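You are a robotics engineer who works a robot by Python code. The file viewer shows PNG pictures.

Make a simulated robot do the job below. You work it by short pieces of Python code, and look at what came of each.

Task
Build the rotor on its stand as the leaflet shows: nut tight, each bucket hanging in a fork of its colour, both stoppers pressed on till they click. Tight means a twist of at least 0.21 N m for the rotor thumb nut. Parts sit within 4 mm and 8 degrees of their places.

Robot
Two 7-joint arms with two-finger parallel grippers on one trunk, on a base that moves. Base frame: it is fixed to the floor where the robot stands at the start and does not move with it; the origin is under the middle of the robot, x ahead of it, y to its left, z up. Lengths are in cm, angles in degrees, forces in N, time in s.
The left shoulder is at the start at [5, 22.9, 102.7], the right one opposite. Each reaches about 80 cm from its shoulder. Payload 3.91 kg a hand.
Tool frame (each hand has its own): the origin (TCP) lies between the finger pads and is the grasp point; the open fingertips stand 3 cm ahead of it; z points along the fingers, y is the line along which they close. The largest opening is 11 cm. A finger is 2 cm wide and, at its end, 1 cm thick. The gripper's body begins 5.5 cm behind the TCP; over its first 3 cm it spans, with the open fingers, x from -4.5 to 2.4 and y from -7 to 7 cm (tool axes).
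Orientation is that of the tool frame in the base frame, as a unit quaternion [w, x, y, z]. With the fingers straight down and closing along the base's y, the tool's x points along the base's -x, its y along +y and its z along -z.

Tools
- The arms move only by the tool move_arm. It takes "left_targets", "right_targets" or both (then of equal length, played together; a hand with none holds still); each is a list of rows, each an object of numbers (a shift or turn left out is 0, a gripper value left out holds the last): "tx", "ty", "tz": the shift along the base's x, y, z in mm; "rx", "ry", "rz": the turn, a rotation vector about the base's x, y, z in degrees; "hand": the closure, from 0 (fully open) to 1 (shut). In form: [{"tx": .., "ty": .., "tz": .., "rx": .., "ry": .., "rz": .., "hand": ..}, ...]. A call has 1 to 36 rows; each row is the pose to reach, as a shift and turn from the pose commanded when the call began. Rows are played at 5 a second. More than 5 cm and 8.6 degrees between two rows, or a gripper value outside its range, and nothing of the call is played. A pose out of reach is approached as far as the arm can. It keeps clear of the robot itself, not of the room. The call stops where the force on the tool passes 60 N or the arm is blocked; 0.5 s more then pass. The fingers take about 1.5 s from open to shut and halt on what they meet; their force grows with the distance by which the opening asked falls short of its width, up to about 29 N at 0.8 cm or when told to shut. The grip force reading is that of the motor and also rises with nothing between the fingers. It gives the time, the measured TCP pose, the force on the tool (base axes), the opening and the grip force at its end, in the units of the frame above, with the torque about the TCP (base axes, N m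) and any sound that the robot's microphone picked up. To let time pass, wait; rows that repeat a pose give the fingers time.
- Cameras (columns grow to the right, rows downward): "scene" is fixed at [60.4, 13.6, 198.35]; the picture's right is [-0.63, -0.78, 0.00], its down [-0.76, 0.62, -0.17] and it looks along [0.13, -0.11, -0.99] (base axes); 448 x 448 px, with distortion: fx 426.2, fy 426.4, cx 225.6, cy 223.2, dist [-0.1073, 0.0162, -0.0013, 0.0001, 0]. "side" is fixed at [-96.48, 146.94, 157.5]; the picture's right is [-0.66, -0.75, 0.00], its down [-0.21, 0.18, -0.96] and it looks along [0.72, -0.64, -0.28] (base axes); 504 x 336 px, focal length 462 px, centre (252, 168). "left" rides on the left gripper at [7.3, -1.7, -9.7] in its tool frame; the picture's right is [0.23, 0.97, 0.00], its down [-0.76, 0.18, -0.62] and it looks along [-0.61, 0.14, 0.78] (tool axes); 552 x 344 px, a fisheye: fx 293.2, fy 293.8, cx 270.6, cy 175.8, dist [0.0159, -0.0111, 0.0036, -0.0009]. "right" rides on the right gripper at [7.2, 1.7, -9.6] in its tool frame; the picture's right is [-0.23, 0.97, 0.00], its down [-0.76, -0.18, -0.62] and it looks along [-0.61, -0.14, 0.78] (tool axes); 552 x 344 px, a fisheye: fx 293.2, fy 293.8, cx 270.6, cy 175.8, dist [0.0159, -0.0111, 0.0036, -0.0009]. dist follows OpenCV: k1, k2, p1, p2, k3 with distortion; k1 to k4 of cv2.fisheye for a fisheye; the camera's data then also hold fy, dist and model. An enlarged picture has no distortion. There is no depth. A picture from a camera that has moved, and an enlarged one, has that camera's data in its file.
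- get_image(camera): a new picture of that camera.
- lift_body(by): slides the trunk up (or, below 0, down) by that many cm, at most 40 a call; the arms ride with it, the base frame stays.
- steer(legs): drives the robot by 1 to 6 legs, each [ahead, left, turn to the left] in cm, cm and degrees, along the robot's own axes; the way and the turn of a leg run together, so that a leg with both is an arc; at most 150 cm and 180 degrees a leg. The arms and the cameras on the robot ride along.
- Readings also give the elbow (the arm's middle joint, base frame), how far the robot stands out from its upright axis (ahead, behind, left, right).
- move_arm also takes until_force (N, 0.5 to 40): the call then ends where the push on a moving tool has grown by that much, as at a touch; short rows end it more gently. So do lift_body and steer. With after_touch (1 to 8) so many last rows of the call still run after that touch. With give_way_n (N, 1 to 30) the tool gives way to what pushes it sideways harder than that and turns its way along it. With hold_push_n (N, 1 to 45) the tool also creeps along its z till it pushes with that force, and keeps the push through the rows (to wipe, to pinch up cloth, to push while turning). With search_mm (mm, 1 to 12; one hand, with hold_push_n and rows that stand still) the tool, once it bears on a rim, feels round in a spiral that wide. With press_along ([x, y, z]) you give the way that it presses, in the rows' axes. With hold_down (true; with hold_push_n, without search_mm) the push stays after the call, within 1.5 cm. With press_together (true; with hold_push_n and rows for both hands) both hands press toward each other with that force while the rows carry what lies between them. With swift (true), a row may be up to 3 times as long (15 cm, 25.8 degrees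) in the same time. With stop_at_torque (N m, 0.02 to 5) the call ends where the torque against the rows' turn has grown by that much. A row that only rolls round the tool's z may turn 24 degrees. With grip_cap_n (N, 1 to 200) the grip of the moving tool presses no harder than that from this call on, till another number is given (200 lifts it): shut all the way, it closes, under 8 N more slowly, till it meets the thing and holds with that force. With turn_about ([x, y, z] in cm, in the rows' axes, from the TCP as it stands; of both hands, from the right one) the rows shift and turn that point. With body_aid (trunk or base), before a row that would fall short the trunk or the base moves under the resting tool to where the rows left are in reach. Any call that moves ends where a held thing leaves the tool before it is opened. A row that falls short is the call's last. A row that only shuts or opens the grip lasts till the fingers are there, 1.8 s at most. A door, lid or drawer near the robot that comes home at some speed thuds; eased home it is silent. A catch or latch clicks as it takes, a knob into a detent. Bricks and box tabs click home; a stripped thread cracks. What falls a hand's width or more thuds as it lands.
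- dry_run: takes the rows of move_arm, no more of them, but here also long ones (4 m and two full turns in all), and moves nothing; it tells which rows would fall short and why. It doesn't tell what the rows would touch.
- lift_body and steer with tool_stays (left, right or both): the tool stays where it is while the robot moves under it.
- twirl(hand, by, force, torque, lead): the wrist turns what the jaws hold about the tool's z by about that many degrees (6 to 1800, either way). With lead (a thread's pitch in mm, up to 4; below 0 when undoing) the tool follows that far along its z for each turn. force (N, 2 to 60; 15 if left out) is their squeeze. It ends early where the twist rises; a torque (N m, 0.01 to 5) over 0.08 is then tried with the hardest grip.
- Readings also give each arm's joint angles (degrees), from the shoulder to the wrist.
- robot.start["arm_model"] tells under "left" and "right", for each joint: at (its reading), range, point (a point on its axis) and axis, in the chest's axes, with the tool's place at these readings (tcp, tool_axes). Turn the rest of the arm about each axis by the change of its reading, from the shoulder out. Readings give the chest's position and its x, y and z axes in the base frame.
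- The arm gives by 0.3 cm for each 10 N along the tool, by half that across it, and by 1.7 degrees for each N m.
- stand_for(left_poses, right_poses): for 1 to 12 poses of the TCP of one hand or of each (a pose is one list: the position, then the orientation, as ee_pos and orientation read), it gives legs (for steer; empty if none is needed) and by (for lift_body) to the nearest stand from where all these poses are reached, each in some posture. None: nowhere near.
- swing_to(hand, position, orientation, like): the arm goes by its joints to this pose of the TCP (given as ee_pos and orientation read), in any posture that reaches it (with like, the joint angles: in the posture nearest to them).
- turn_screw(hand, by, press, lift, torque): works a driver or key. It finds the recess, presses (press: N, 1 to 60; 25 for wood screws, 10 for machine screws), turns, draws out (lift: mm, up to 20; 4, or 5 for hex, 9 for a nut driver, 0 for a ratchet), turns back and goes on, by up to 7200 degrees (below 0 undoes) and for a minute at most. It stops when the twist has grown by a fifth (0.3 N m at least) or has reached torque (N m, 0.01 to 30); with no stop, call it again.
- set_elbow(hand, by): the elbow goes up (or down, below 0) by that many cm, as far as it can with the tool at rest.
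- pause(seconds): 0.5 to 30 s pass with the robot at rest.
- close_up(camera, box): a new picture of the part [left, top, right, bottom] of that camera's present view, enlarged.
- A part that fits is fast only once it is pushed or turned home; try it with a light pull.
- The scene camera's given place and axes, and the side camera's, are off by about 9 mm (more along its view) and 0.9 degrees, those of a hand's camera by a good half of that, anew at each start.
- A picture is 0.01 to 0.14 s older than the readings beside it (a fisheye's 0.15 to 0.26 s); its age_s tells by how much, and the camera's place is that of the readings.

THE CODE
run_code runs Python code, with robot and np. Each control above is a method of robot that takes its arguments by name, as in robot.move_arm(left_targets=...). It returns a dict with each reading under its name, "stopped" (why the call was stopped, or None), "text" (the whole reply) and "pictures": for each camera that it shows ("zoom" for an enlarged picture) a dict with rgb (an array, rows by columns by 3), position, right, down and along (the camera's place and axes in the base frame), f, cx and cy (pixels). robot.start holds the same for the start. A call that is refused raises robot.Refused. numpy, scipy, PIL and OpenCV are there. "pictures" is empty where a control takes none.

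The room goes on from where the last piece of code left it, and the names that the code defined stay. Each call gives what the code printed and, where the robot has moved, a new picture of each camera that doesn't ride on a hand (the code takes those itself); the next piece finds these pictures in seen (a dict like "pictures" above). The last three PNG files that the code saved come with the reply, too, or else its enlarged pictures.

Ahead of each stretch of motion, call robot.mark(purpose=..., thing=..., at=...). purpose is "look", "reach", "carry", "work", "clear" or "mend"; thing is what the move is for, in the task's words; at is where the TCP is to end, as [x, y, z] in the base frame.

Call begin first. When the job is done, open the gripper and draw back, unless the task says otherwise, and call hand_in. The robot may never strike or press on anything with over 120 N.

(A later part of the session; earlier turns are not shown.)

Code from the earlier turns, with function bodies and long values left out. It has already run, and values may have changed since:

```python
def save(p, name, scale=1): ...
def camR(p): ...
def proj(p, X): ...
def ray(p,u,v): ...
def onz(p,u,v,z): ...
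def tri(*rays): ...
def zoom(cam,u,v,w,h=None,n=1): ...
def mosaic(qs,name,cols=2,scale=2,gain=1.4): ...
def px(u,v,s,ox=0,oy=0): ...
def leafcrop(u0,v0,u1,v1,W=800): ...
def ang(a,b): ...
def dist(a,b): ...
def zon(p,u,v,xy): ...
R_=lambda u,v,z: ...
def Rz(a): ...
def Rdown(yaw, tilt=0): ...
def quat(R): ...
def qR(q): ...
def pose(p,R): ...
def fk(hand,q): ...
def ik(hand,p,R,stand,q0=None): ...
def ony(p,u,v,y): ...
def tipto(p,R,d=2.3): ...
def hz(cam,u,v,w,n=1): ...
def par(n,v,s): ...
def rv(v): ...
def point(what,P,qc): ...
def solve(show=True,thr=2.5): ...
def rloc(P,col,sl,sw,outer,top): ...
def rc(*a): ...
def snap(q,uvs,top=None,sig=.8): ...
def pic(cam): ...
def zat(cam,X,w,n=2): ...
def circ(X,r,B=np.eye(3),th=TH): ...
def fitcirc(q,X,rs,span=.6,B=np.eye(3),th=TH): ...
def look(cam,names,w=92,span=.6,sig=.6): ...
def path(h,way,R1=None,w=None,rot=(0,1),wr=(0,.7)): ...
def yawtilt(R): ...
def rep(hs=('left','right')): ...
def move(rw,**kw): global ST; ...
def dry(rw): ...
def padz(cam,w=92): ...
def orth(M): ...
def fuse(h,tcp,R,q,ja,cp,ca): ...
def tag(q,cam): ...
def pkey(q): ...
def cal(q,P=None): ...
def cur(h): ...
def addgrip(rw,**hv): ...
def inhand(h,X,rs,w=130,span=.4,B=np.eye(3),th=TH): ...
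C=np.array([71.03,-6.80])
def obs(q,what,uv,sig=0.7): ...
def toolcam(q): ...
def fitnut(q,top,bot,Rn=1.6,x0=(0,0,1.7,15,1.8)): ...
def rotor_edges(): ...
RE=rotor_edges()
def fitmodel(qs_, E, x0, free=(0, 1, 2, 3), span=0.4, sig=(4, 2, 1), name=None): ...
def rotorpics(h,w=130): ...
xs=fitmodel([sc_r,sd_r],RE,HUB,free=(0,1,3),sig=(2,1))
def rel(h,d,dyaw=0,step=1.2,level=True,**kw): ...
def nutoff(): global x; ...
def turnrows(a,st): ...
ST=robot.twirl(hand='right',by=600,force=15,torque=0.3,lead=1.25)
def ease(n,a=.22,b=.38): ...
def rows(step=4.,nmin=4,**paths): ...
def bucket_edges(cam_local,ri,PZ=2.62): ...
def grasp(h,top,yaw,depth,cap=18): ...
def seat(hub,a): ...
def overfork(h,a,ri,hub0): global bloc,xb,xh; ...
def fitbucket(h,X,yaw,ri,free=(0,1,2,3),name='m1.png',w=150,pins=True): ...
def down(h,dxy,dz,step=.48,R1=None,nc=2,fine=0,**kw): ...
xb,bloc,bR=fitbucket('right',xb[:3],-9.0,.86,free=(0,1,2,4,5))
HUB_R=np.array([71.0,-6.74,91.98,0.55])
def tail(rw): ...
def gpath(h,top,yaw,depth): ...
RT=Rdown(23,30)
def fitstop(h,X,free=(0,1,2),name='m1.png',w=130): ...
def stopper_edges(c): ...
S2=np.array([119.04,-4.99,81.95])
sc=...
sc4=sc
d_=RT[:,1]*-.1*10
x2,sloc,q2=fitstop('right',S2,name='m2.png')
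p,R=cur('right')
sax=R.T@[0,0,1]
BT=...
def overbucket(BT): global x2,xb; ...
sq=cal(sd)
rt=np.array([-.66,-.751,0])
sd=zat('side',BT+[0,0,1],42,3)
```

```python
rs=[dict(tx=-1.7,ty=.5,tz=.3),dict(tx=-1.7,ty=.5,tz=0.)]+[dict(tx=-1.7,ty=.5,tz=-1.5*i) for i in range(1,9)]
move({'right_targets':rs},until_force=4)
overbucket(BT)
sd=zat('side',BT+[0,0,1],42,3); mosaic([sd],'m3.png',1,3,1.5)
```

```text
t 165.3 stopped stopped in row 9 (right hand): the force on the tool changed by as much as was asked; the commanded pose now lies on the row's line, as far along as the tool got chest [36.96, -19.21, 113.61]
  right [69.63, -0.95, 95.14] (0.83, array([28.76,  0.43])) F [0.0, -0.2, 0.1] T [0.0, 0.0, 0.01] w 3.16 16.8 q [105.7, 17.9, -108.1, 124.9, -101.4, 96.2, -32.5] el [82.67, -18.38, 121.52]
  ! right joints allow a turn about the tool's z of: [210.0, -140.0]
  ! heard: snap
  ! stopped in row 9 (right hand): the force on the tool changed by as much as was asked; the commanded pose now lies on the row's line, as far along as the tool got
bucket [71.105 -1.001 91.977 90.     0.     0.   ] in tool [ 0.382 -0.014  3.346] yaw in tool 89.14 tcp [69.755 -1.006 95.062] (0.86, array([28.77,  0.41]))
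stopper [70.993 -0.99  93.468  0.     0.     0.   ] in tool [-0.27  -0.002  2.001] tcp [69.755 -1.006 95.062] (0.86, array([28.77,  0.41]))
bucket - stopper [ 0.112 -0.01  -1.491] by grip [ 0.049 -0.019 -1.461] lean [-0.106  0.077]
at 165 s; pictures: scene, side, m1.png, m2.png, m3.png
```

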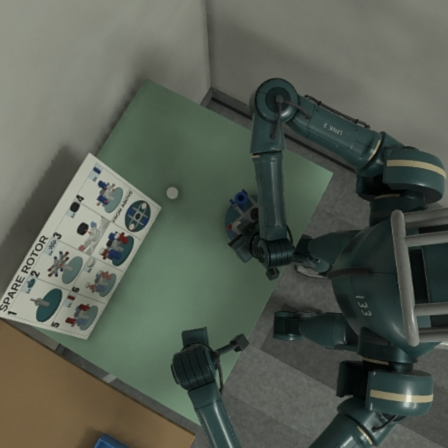

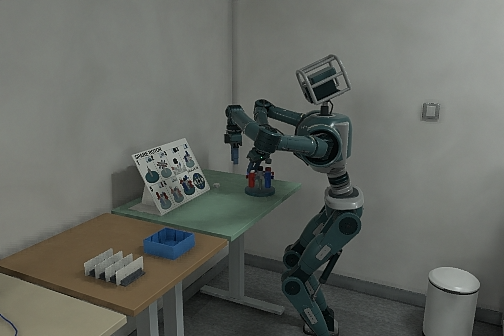

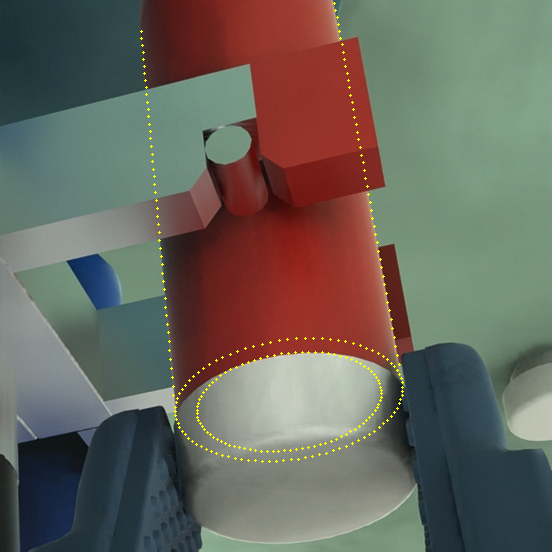

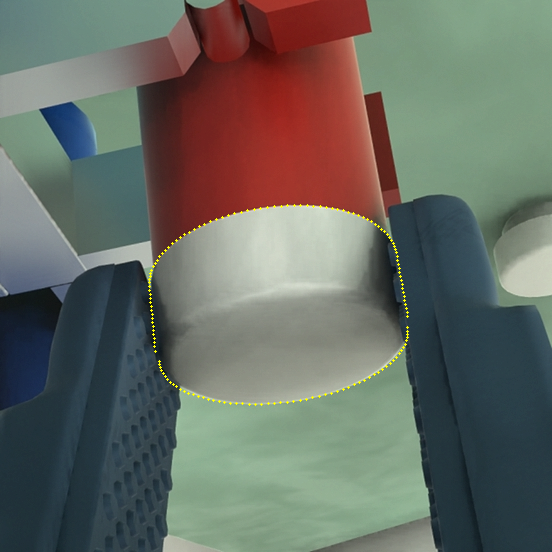

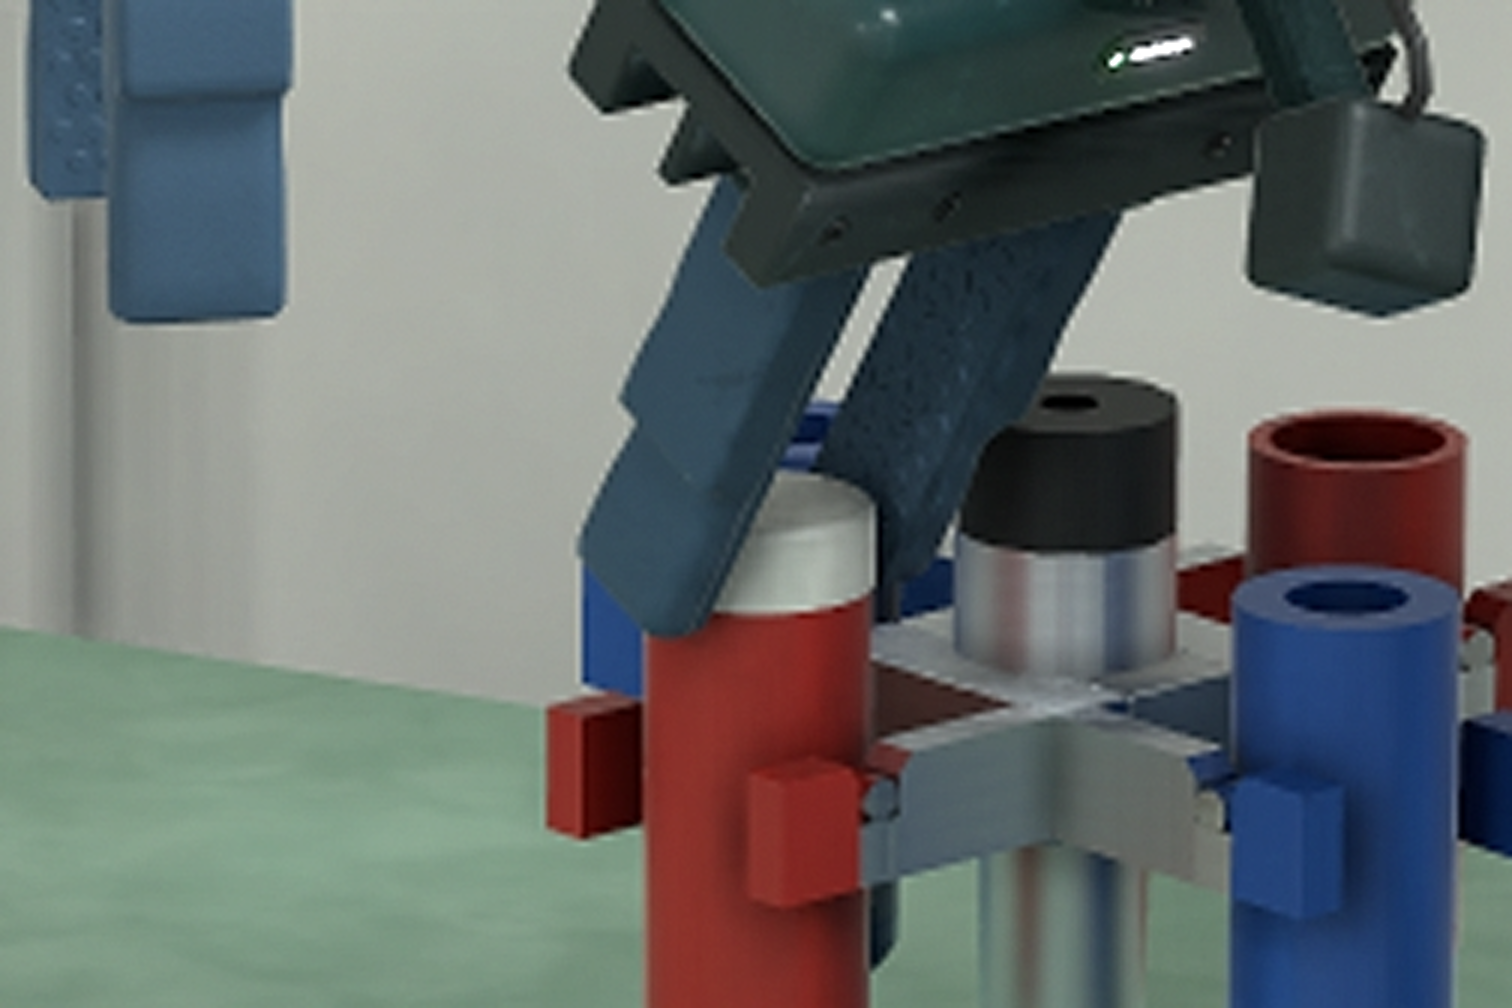

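```python
robot.mark(purpose='work',thing='stopper',at=[69.7,-1.0,95.0])
move({'right_targets':[dict(tz=-1.5*i) for i in range(1,5)]},until_force=12)
sd1=zat('side',BT+[0,0,-1],42,3)
move({'right_targets':[dict(tz=2.),dict(tz=3.5),dict(tz=4.)]})
sd2=zat('side',BT+[0,0,-1],42,3); qq=zat('right',BT+[0,0,-1],130)
mosaic([sd1,sd2],'m1.png',1,2,1.5); mosaic([qq],'m2.png',1,1.5,1.5)
```

```text
t 166.9 stopped stopped in row 4 (right hand): the force on the tool changed by as much as was asked; the commanded pose now lies on the row's line, as far along as the tool got chest [36.96, -19.21, 113.61]
  right [69.59, -0.93, 95.13] (0.75, array([29.19,  0.51])) F [0.6, -0.2, 0.1] T [0.0, 0.0, 0.0] w 3.16 16.2 q [105.7, 17.6, -108.2, 124.9, -101.6, 96.5, -32.1] el [82.73, -18.39, 121.36]
  ! right joints allow a turn about the tool's z of: [210.0, -140.0]
  ! stopped in row 4 (right hand): the force on the tool changed by as much as was asked; the commanded pose now lies on the row's line, as far along as the tool got
t 167.9 stopped None chest [36.97, -19.2, 113.62]
  right [69.63, -0.94, 95.46] (0.83, array([28.56,  0.43])) F [-0.5, -0.1, -0.7] T [0.01, 0.04, 0.01] w 3.16 16.1 q [106.0, 18.3, -107.5, 124.9, -100.8, 96.3, -32.9] el [82.91, -18.79, 121.45]
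  ! right joints allow a turn about the tool's z of: [210.0, -140.0]
at 168 s; pictures: scene, side, m1.png, m2.png
```

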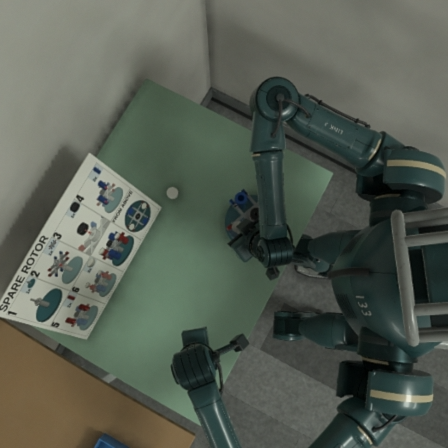

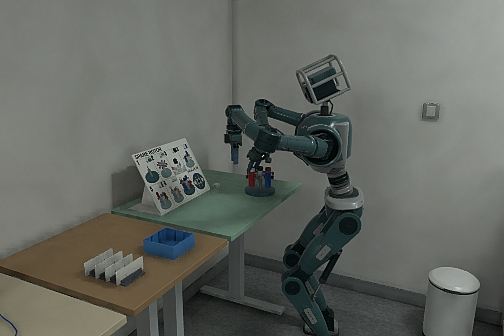

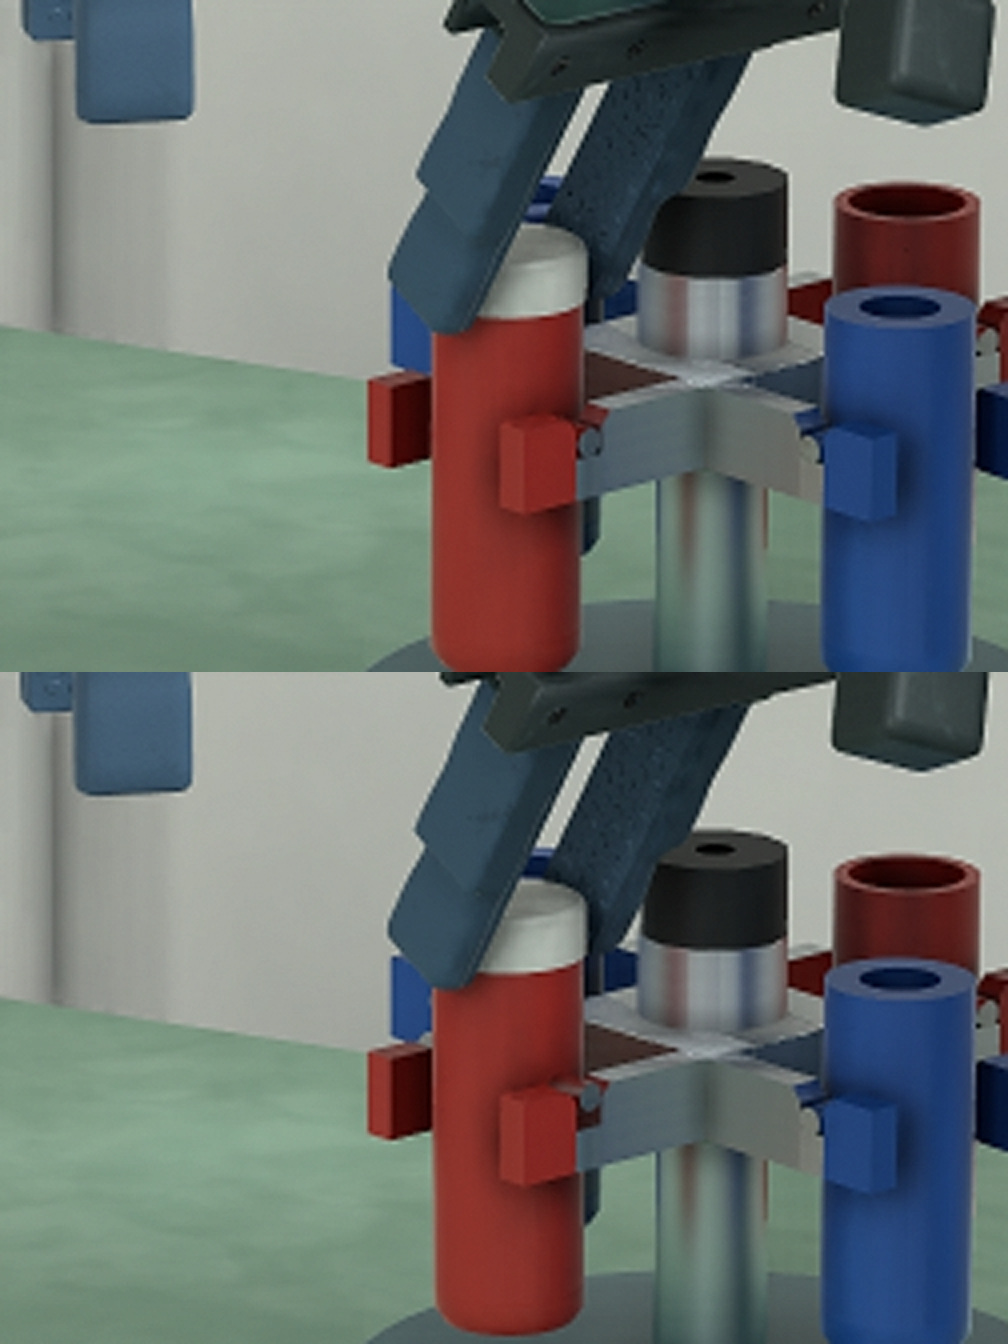

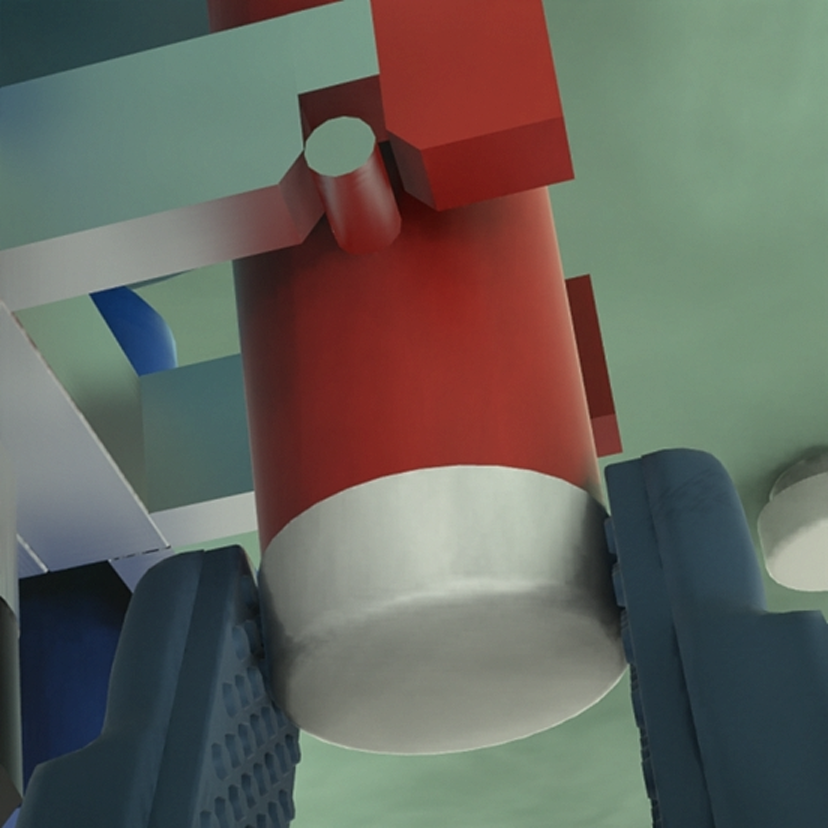

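```python
move({'right_targets':[dict(tz=-1.5*i) for i in range(1,5)]},until_force=3)
S1=np.array([92.1,5.5,81.9])
robot.mark(purpose='reach',thing='second stopper',at=[92.1,5.5,83.9])
p,R=cur('right')
rw=tail(rows(step=3.6,right=path('right',[p+[-.5,0,6],[84,2.5,101],np.r_[S1[:2],97],np.r_[S1[:2],87.4]],Rdown(30),rot=(.15,.8))))
n=len(rw['right_targets'])
for i,d in enumerate(rw['right_targets']): d['hand']=1-(4.3 if i<6 else 4.8)/11
rw['right_targets']=[dict(hand=1-4.3/11)]+rw['right_targets']
if 'every row' in dry(rw):
    move(rw)
    mosaic([pic('right')],'m1.png',1,2,1.3)
    x1,sloc,q1=fitstop('right',S1,name='m2.png')
    sd=zat('side',np.r_[C,90],60,3); mosaic([sd],'m3.png',1,3,1.5)
```

```text
t 168.9 stopped None chest [36.95, -19.21, 113.62]
  right [69.68, -1.09, 95.18] (0.83, array([28.56,  0.43])) F [-0.4, -0.5, 1.7] T [0.05, -0.07, 0.01] w 3.16 16.2 q [105.6, 18.1, -107.9, 124.9, -101.4, 96.2, -32.6] el [82.94, -18.74, 121.06]
  ! right joints allow a turn about the tool's z of: [210.0, -140.0]
every row is in reach
t 172.8 stopped None chest [36.97, -19.23, 113.35]
  right [92.21, 5.51, 87.11] (29.8, array([-0.17,  0.19])) F [-0.4, -0.3, 0.2] T [0.0, 0.03, -0.01] w 4.76 0.1 q [88.9, 28.6, -102.7, 67.4, -85.7, 77.4, -128.6] el [85.72, -22.86, 112.44]
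  ! right joints allow a turn about the tool's z of: [300.0, -40.0]
stopper [92.144  5.429 81.753  0.     0.     0.   ] in tool [ 0.113 -0.023  5.285] tcp [92.236  5.492 87.038] (29.81, array([-0.06,  0.14]))
at 173 s; pictures: scene, side, m1.png, m2.png, m3.png
```

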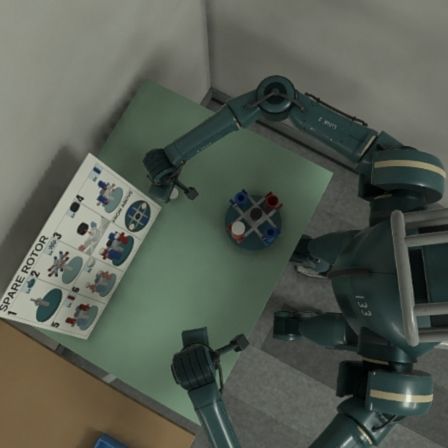

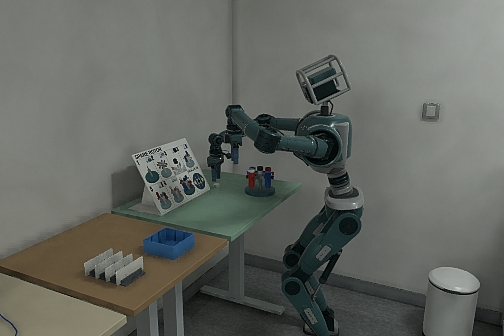

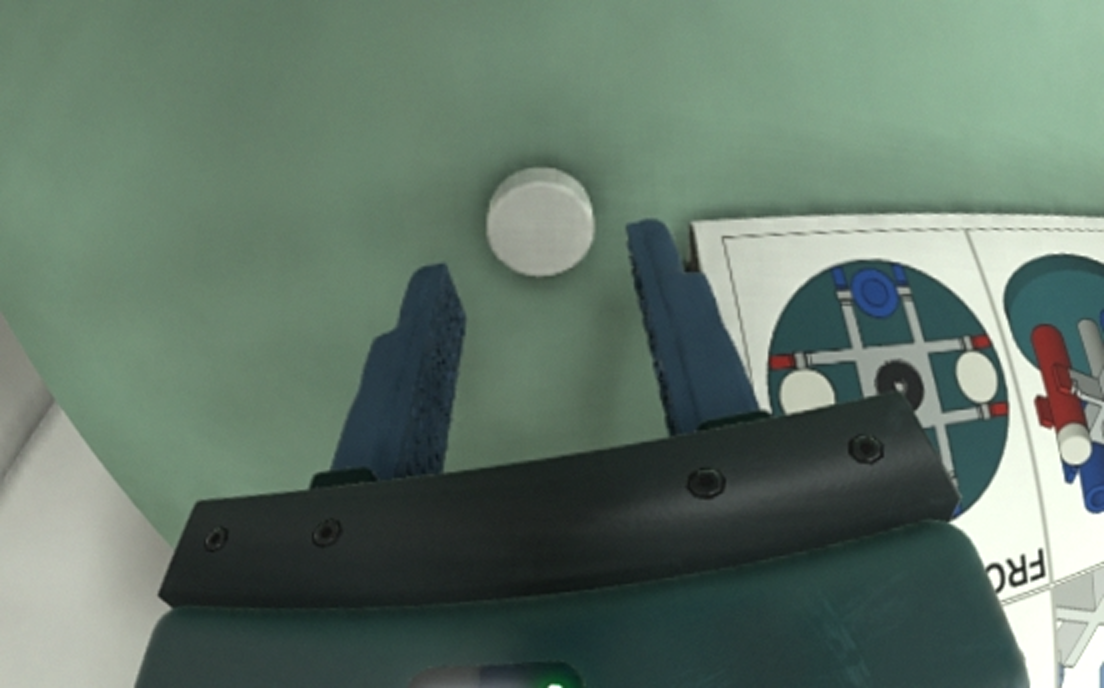

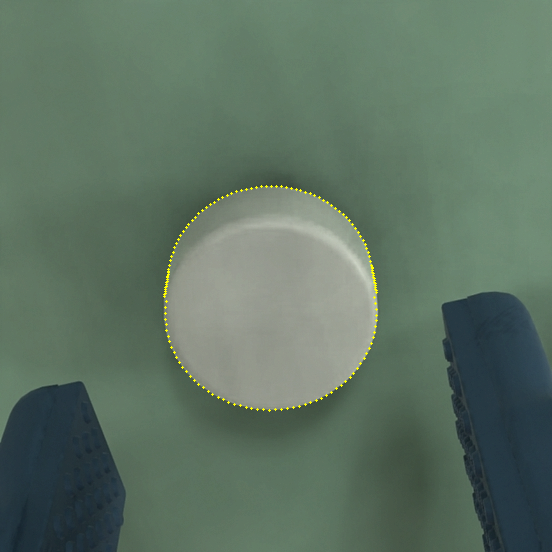

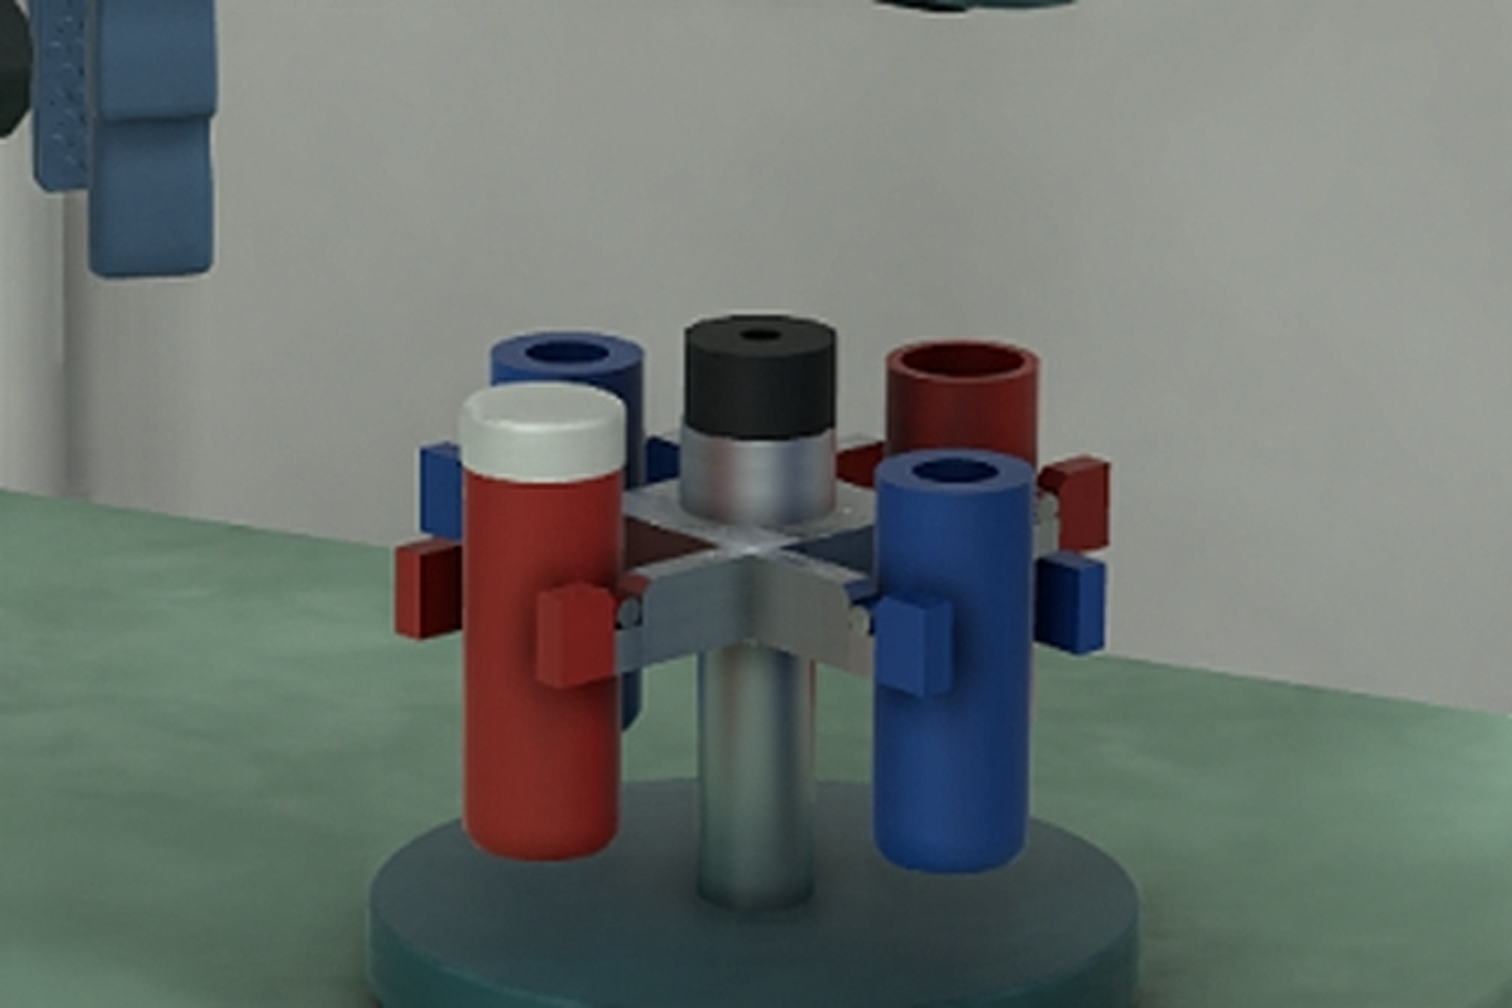

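```python
grasp('right',x1,30,0.88)
x1,sloc,q1=fitstop('right',x1[:3],name='m2.png')
p,R=cur('right'); sax=R.T@[0,0,1]
if 3.1<ST['right_grip_width']<3.4 and abs(sloc[0])<.3 and 1.8<sloc[2]<2.35:
    RP=Rz(0.5-yawtilt(R)[0])@R
    BT=np.array([71.06,-12.45,92.1]); t=BT+[0,0,4.2]-RP@sloc
    robot.mark(purpose='carry',thing='second stopper',at=[float(a) for a in t-[0,0,3]])
    rw=tail(rows(step=3.4,right=path('right',[p+[-.3,-.2,9],[86,-1,100.5],t+[2,1,3],t+[0,0,2.4],t],RP,rot=(.2,.85))))
    if 'every row' in dry(rw):
        move(rw); overbucket(BT)
        sd=zat('side',BT+[0,0,1],42,3); mosaic([sd],'m3.png',1,3,1.5)
```

```text
t 175.1 stopped None chest [36.97, -19.23, 113.35]
  right [91.79, 5.55, 83.97] (29.8, array([ 0.26, -0.52])) F [-0.6, -0.6, -0.4] T [0.0, 0.0, 0.03] w 3.11 16.5 q [85.9, 27.4, -103.6, 65.9, -87.3, 74.7, -128.4] el [85.36, -22.62, 110.92]
  ! right joints allow a turn about the tool's z of: [300.0, -40.0]
stopper [92.004  5.58  81.826  0.     0.     0.   ] in tool [-0.118 -0.018  2.128] tcp [91.881  5.551 83.954] (29.78, array([ 0.3 , -0.39]))
every row is in reach
t 179.0 stopped None chest [36.99, -19.06, 113.7]
  right [71.06, -12.49, 98.44] (0.8, array([ 0.  , -0.69])) F [0.0, 0.0, 0.3] T [-0.04, -0.02, 0.01] w 3.11 17.2 q [107.1, 56.0, -99.0, 138.4, -79.4, 86.8, -56.9] el [86.13, -38.31, 119.22]
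  ! right joints allow a turn about the tool's z of: [230.0, -110.0]
bucket [ 71.024 -12.528  92.111  90.      0.      0.   ] in tool [0.012 0.055 6.292] yaw in tool 89.15 tcp [ 71.044 -12.516  98.404] (0.85, array([-0.07, -0.61]))
stopper [ 71.2   -12.573  96.164   0.      0.      0.   ] in tool [-0.158 -0.036  2.241] tcp [ 71.044 -12.516  98.404] (0.85, array([-0.07, -0.61]))
bucket - stopper [-0.176  0.045 -4.052] by grip [-0.137  0.026 -4.165] lean [0.14  0.123]
at 179 s; pictures: scene, side, m1.png, m2.png, m3.png
```

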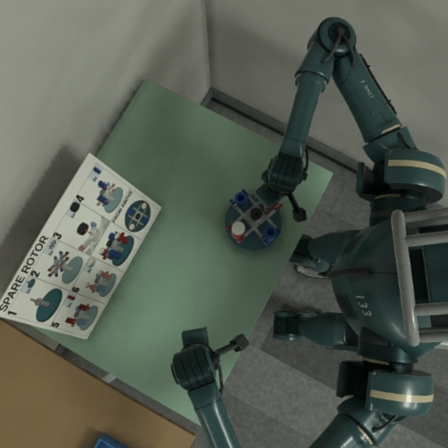

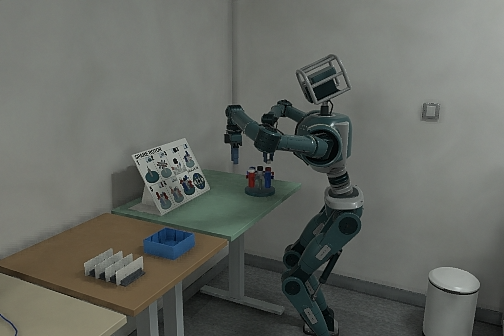

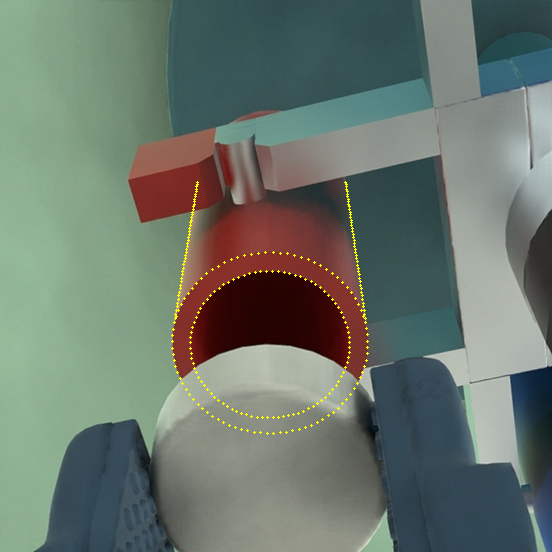

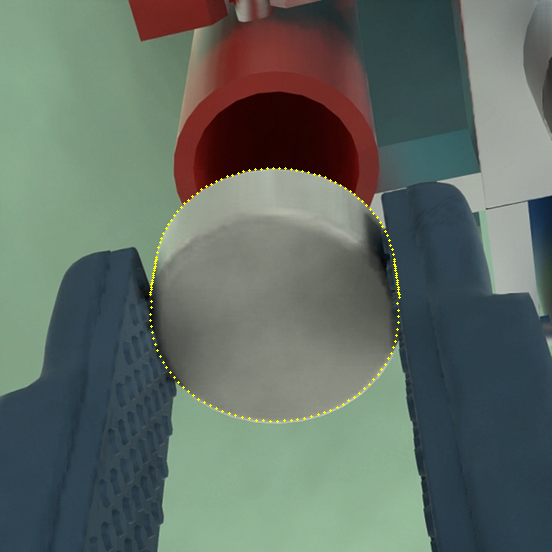

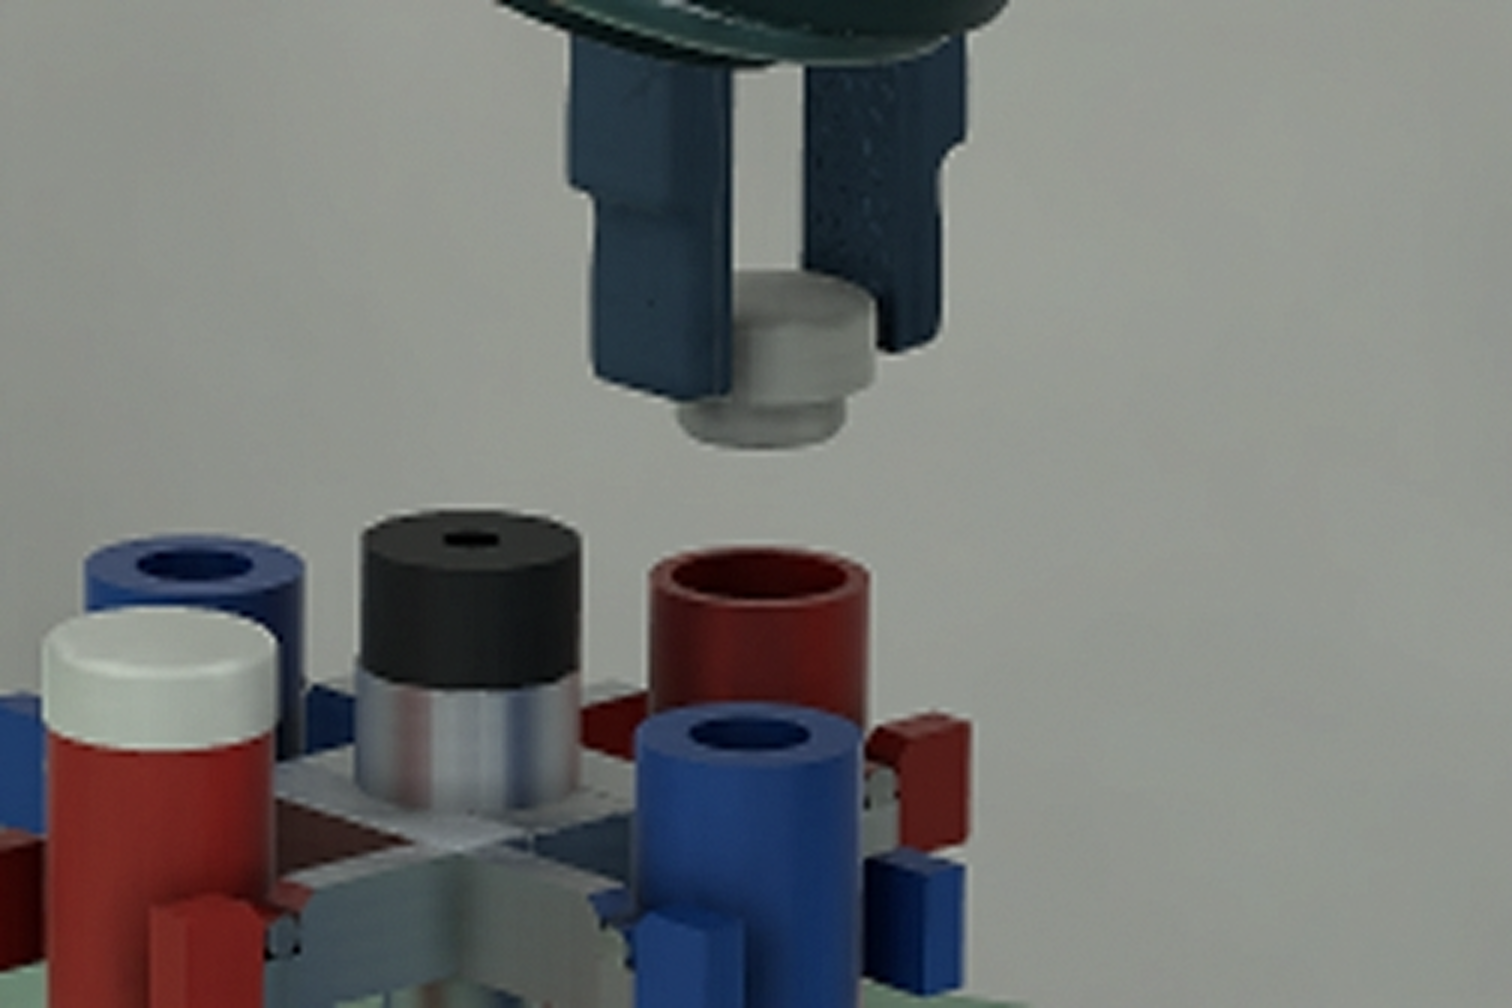

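```python
down('right',[-.07,.03],3.35,fine=1.7,until_force=6)
overbucket(BT)
sd=zat('side',BT+[0,0,1],42,3); mosaic([sd],'m3.png',1,3,1.5)
```

```text
t 182.4 stopped stopped in row 13 (right hand): the force on the tool changed by as much as was asked; the commanded pose now lies on the row's line, as far along as the tool got chest [36.98, -19.05, 113.66]
  right [70.97, -12.37, 95.59] (0.8, array([ 0.12, -0.23])) F [1.2, -0.2, 0.7] T [0.0, -0.01, -0.01] w 3.11 17.0 q [103.0, 55.8, -101.7, 139.2, -86.0, 84.1, -55.7] el [86.35, -37.91, 117.6]
  ! right joints allow a turn about the tool's z of: [230.0, -110.0]
  ! heard: snap
  ! stopped in row 13 (right hand): the force on the tool changed by as much as was asked; the commanded pose now lies on the row's line, as far along as the tool got
bucket [ 71.127 -12.422  92.108  90.      0.      0.   ] in tool [-0.092 -0.013  3.357] yaw in tool 89.16 tcp [ 71.027 -12.397  95.465] (0.84, array([ 0.15, -0.22]))
stopper [ 71.206 -12.441  93.204   0.      0.      0.   ] in tool [-0.173 -0.038  2.261] tcp [ 71.027 -12.397  95.465] (0.84, array([ 0.15, -0.22]))
bucket - stopper [-0.079  0.019 -1.096] by grip [-0.023 -0.    -1.229] lean [-0.079 -0.272]
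at 182 s; pictures: scene, side, m1.png, m2.png, m3.png
```

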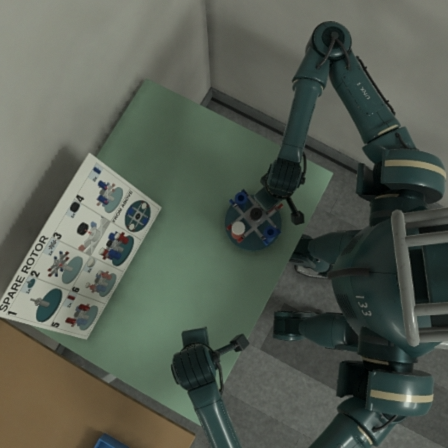

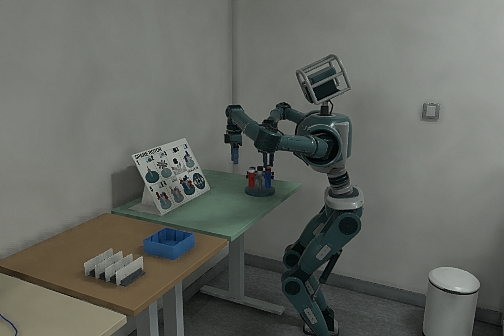

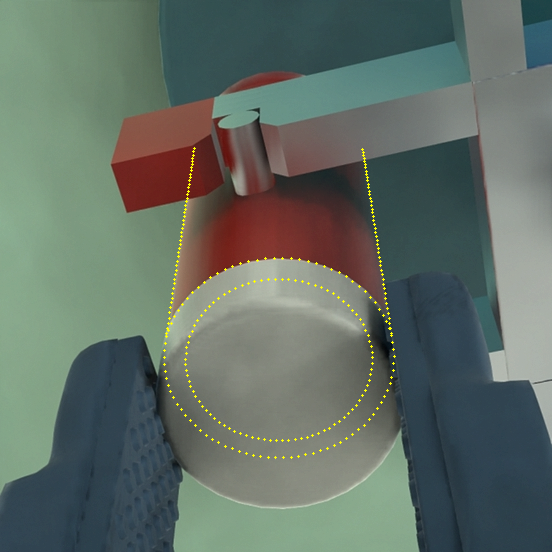

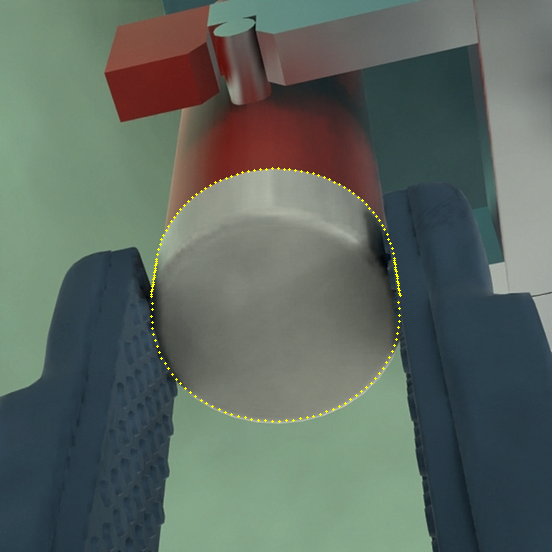

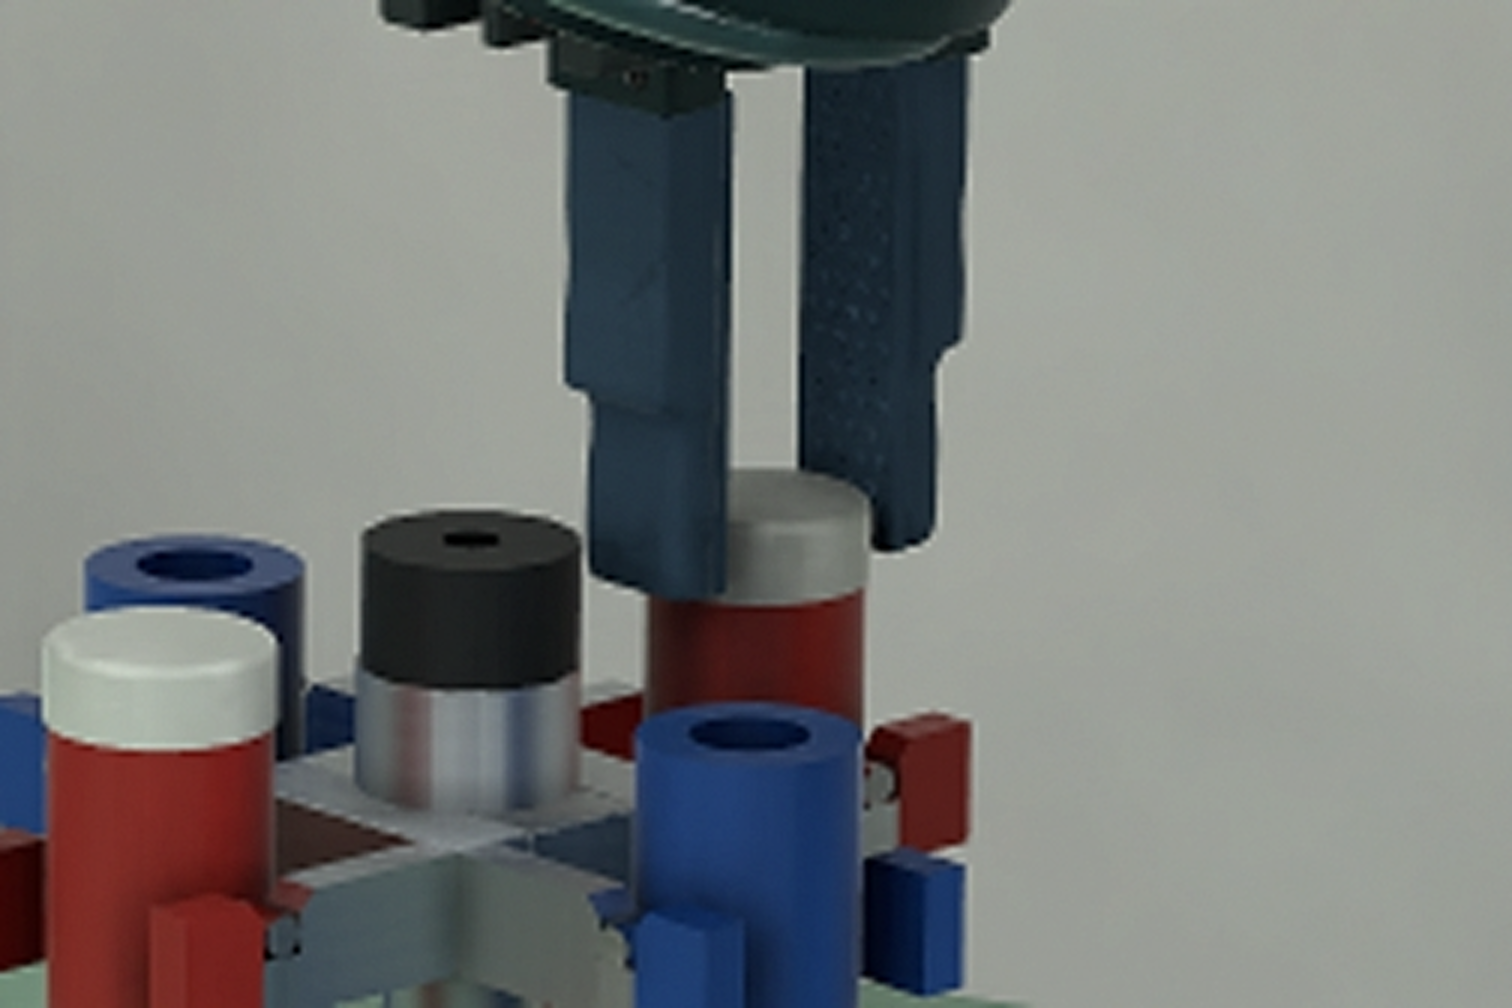

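```python
robot.mark(purpose='work',thing='second stopper',at=[71.0,-12.4,95.5])
move({'right_targets':[dict(tz=1.5),dict(tz=3.),dict(tz=3.5)]})
sd2=zat('side',BT+[0,0,1],42,3); mosaic([sd2],'m3.png',1,3,1.5)
```

```text
t 183.0 stopped None chest [36.99, -19.06, 113.67]
  right [70.94, -12.43, 95.77] (0.8, array([ 0.12, -0.23])) F [-0.1, 0.6, -1.2] T [0.02, 0.0, 0.02] w 3.11 16.8 q [103.3, 55.9, -101.3, 139.2, -85.3, 84.4, -55.8] el [86.3, -38.13, 117.93]
  ! right joints allow a turn about the tool's z of: [230.0, -110.0]
at 183 s; pictures: scene, side, m3.png
```

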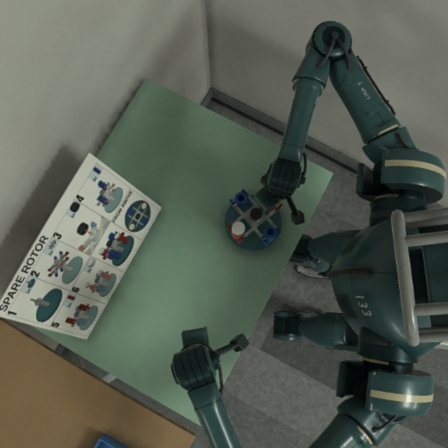

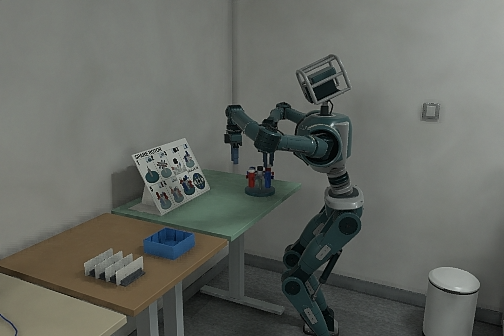

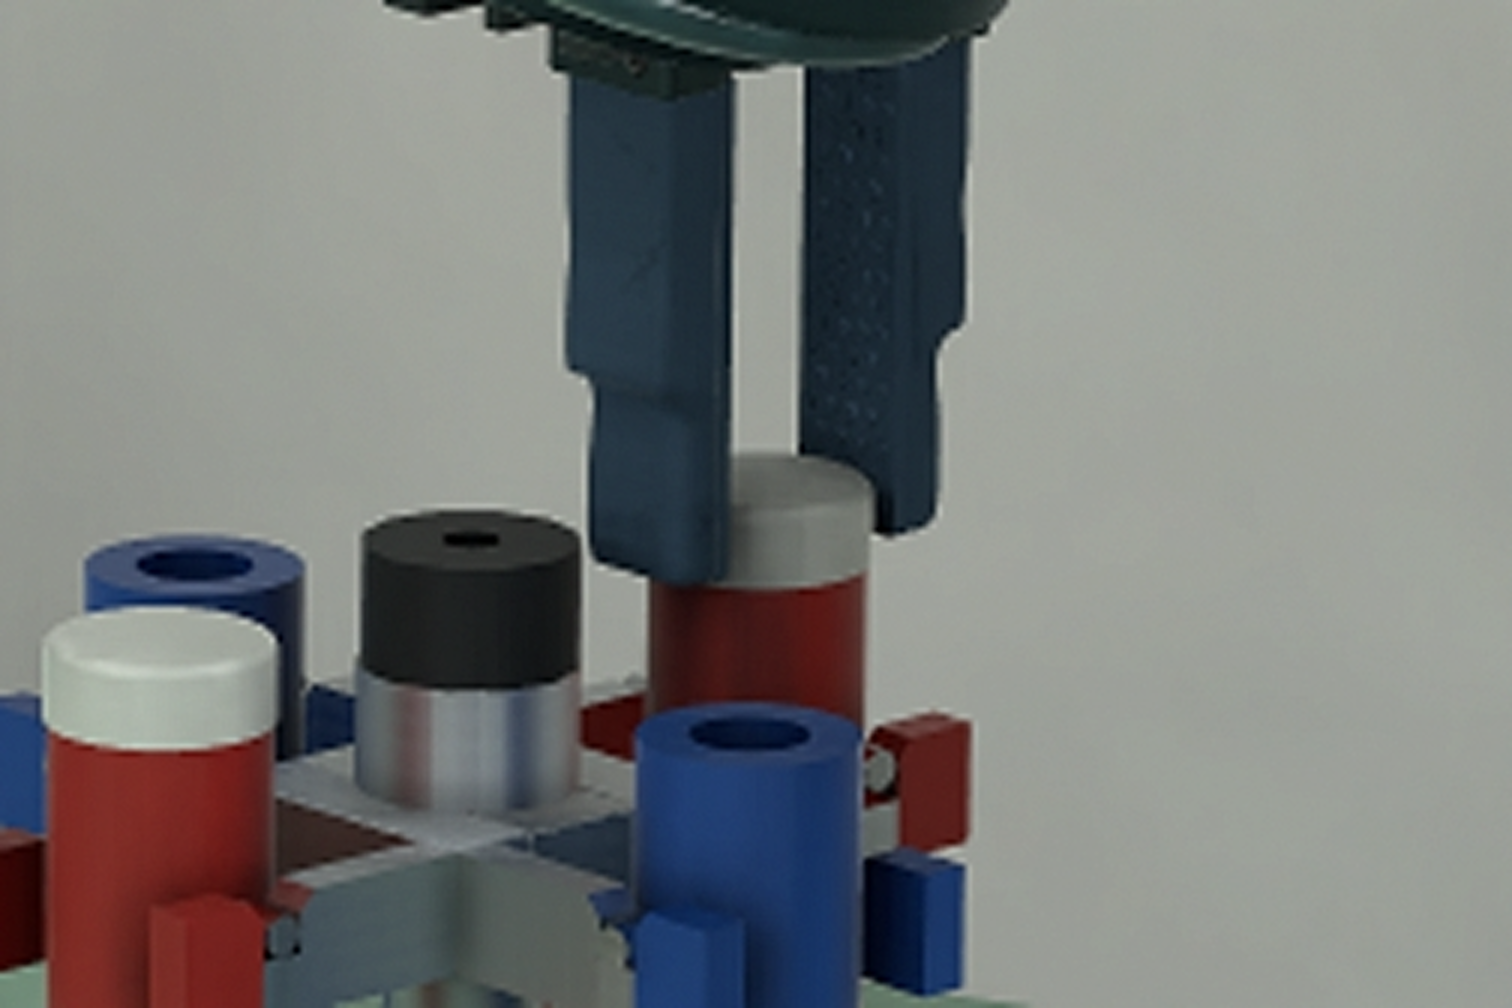

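```python
move({'right_targets':[dict(tz=-1.5*i) for i in range(1,5)]},until_force=3)
robot.mark(purpose='clear',thing='rotor',at=[85,-16,109])
p,R=cur('right')
rw=rows(step=3.4,right=path('right',[p+[0,0,9],[85,-16,109]],Rdown(15),rot=(.3,1)))
n=len(rw['right_targets'])
for i,d in enumerate(rw['right_targets']): d['hand']=float((1-4.4/11)*np.clip(1-(d['tz']-40)/80,0,1))
rw['right_targets']=[dict(hand=1-4.4/11)]+rw['right_targets']
if 'every row' in dry(rw):
    move(rw)
    sc=zat('scene',np.r_[C,90],72,3); sd=zat('side',np.r_[C,89],60,3)
    mosaic([sc],'m1.png',1,2,1.4); mosaic([sd],'m3.png',1,3,1.5)
    xf=fitmodel([sc,sd],RE,xs[:4],free=(0,1,3),sig=(2,1)); print('rotor',xf)
    for a in (0,180):
        uv,c,v,_=fitcirc(sc,seat(xf,a),[.86,1.6],.3); print('blue',a,c-seat(xf,a))
    for a in (90,-90):
        X=seat(xf,a)+[0,0,1.17]; xx=fitmodel([sc],stopper_edges(cal(sc)['position']-X),np.r_[X,0],free=(0,1),sig=(2,1)); print('stopper',a,xx[:3]-X)
```

```text
t 184.4 stopped stopped in row 4 (right hand): the force on the tool changed by as much as was asked; the commanded pose now lies on the row's line, as far along as the tool got chest [36.99, -19.06, 113.67]
  right [70.85, -12.63, 95.5] (0.8, array([ 0.12, -0.23])) F [0.3, 0.3, 0.9] T [0.0, 0.0, -0.02] w 3.11 16.6 q [102.8, 55.9, -101.6, 139.4, -86.0, 84.2, -55.6] el [86.48, -38.06, 117.49]
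  ! right joints allow a turn about the tool's z of: [230.0, -110.0]
  ! stopped in row 4 (right hand): the force on the tool changed by as much as was asked; the commanded pose now lies on the row's line, as far along as the tool got
every row is in reach
t 186.9 stopped None chest [36.99, -19.06, 113.73]
  right [85.06, -16.0, 109.08] (14.93, array([-0.14,  0.21])) F [-0.4, 0.0, 0.5] T [-0.01, -0.02, -0.01] w 10.97 0.1 q [113.8, 68.0, -90.1, 114.5, -72.2, 105.8, -103.0] el [84.16, -45.02, 119.35]
  ! right joints allow a turn about the tool's z of: [280.0, -70.0]
rotor [71.045 -6.779 91.8    0.563  0.     0.   ]
blue 0 [-0.045  0.083  0.   ]
blue 180 [-0.016  0.031  0.   ]
stopper 90 [ 0.151 -0.046  0.   ]
stopper -90 [ 0.048 -0.034  0.   ]
at 187 s; pictures: scene, side, m1.png, m3.png
```

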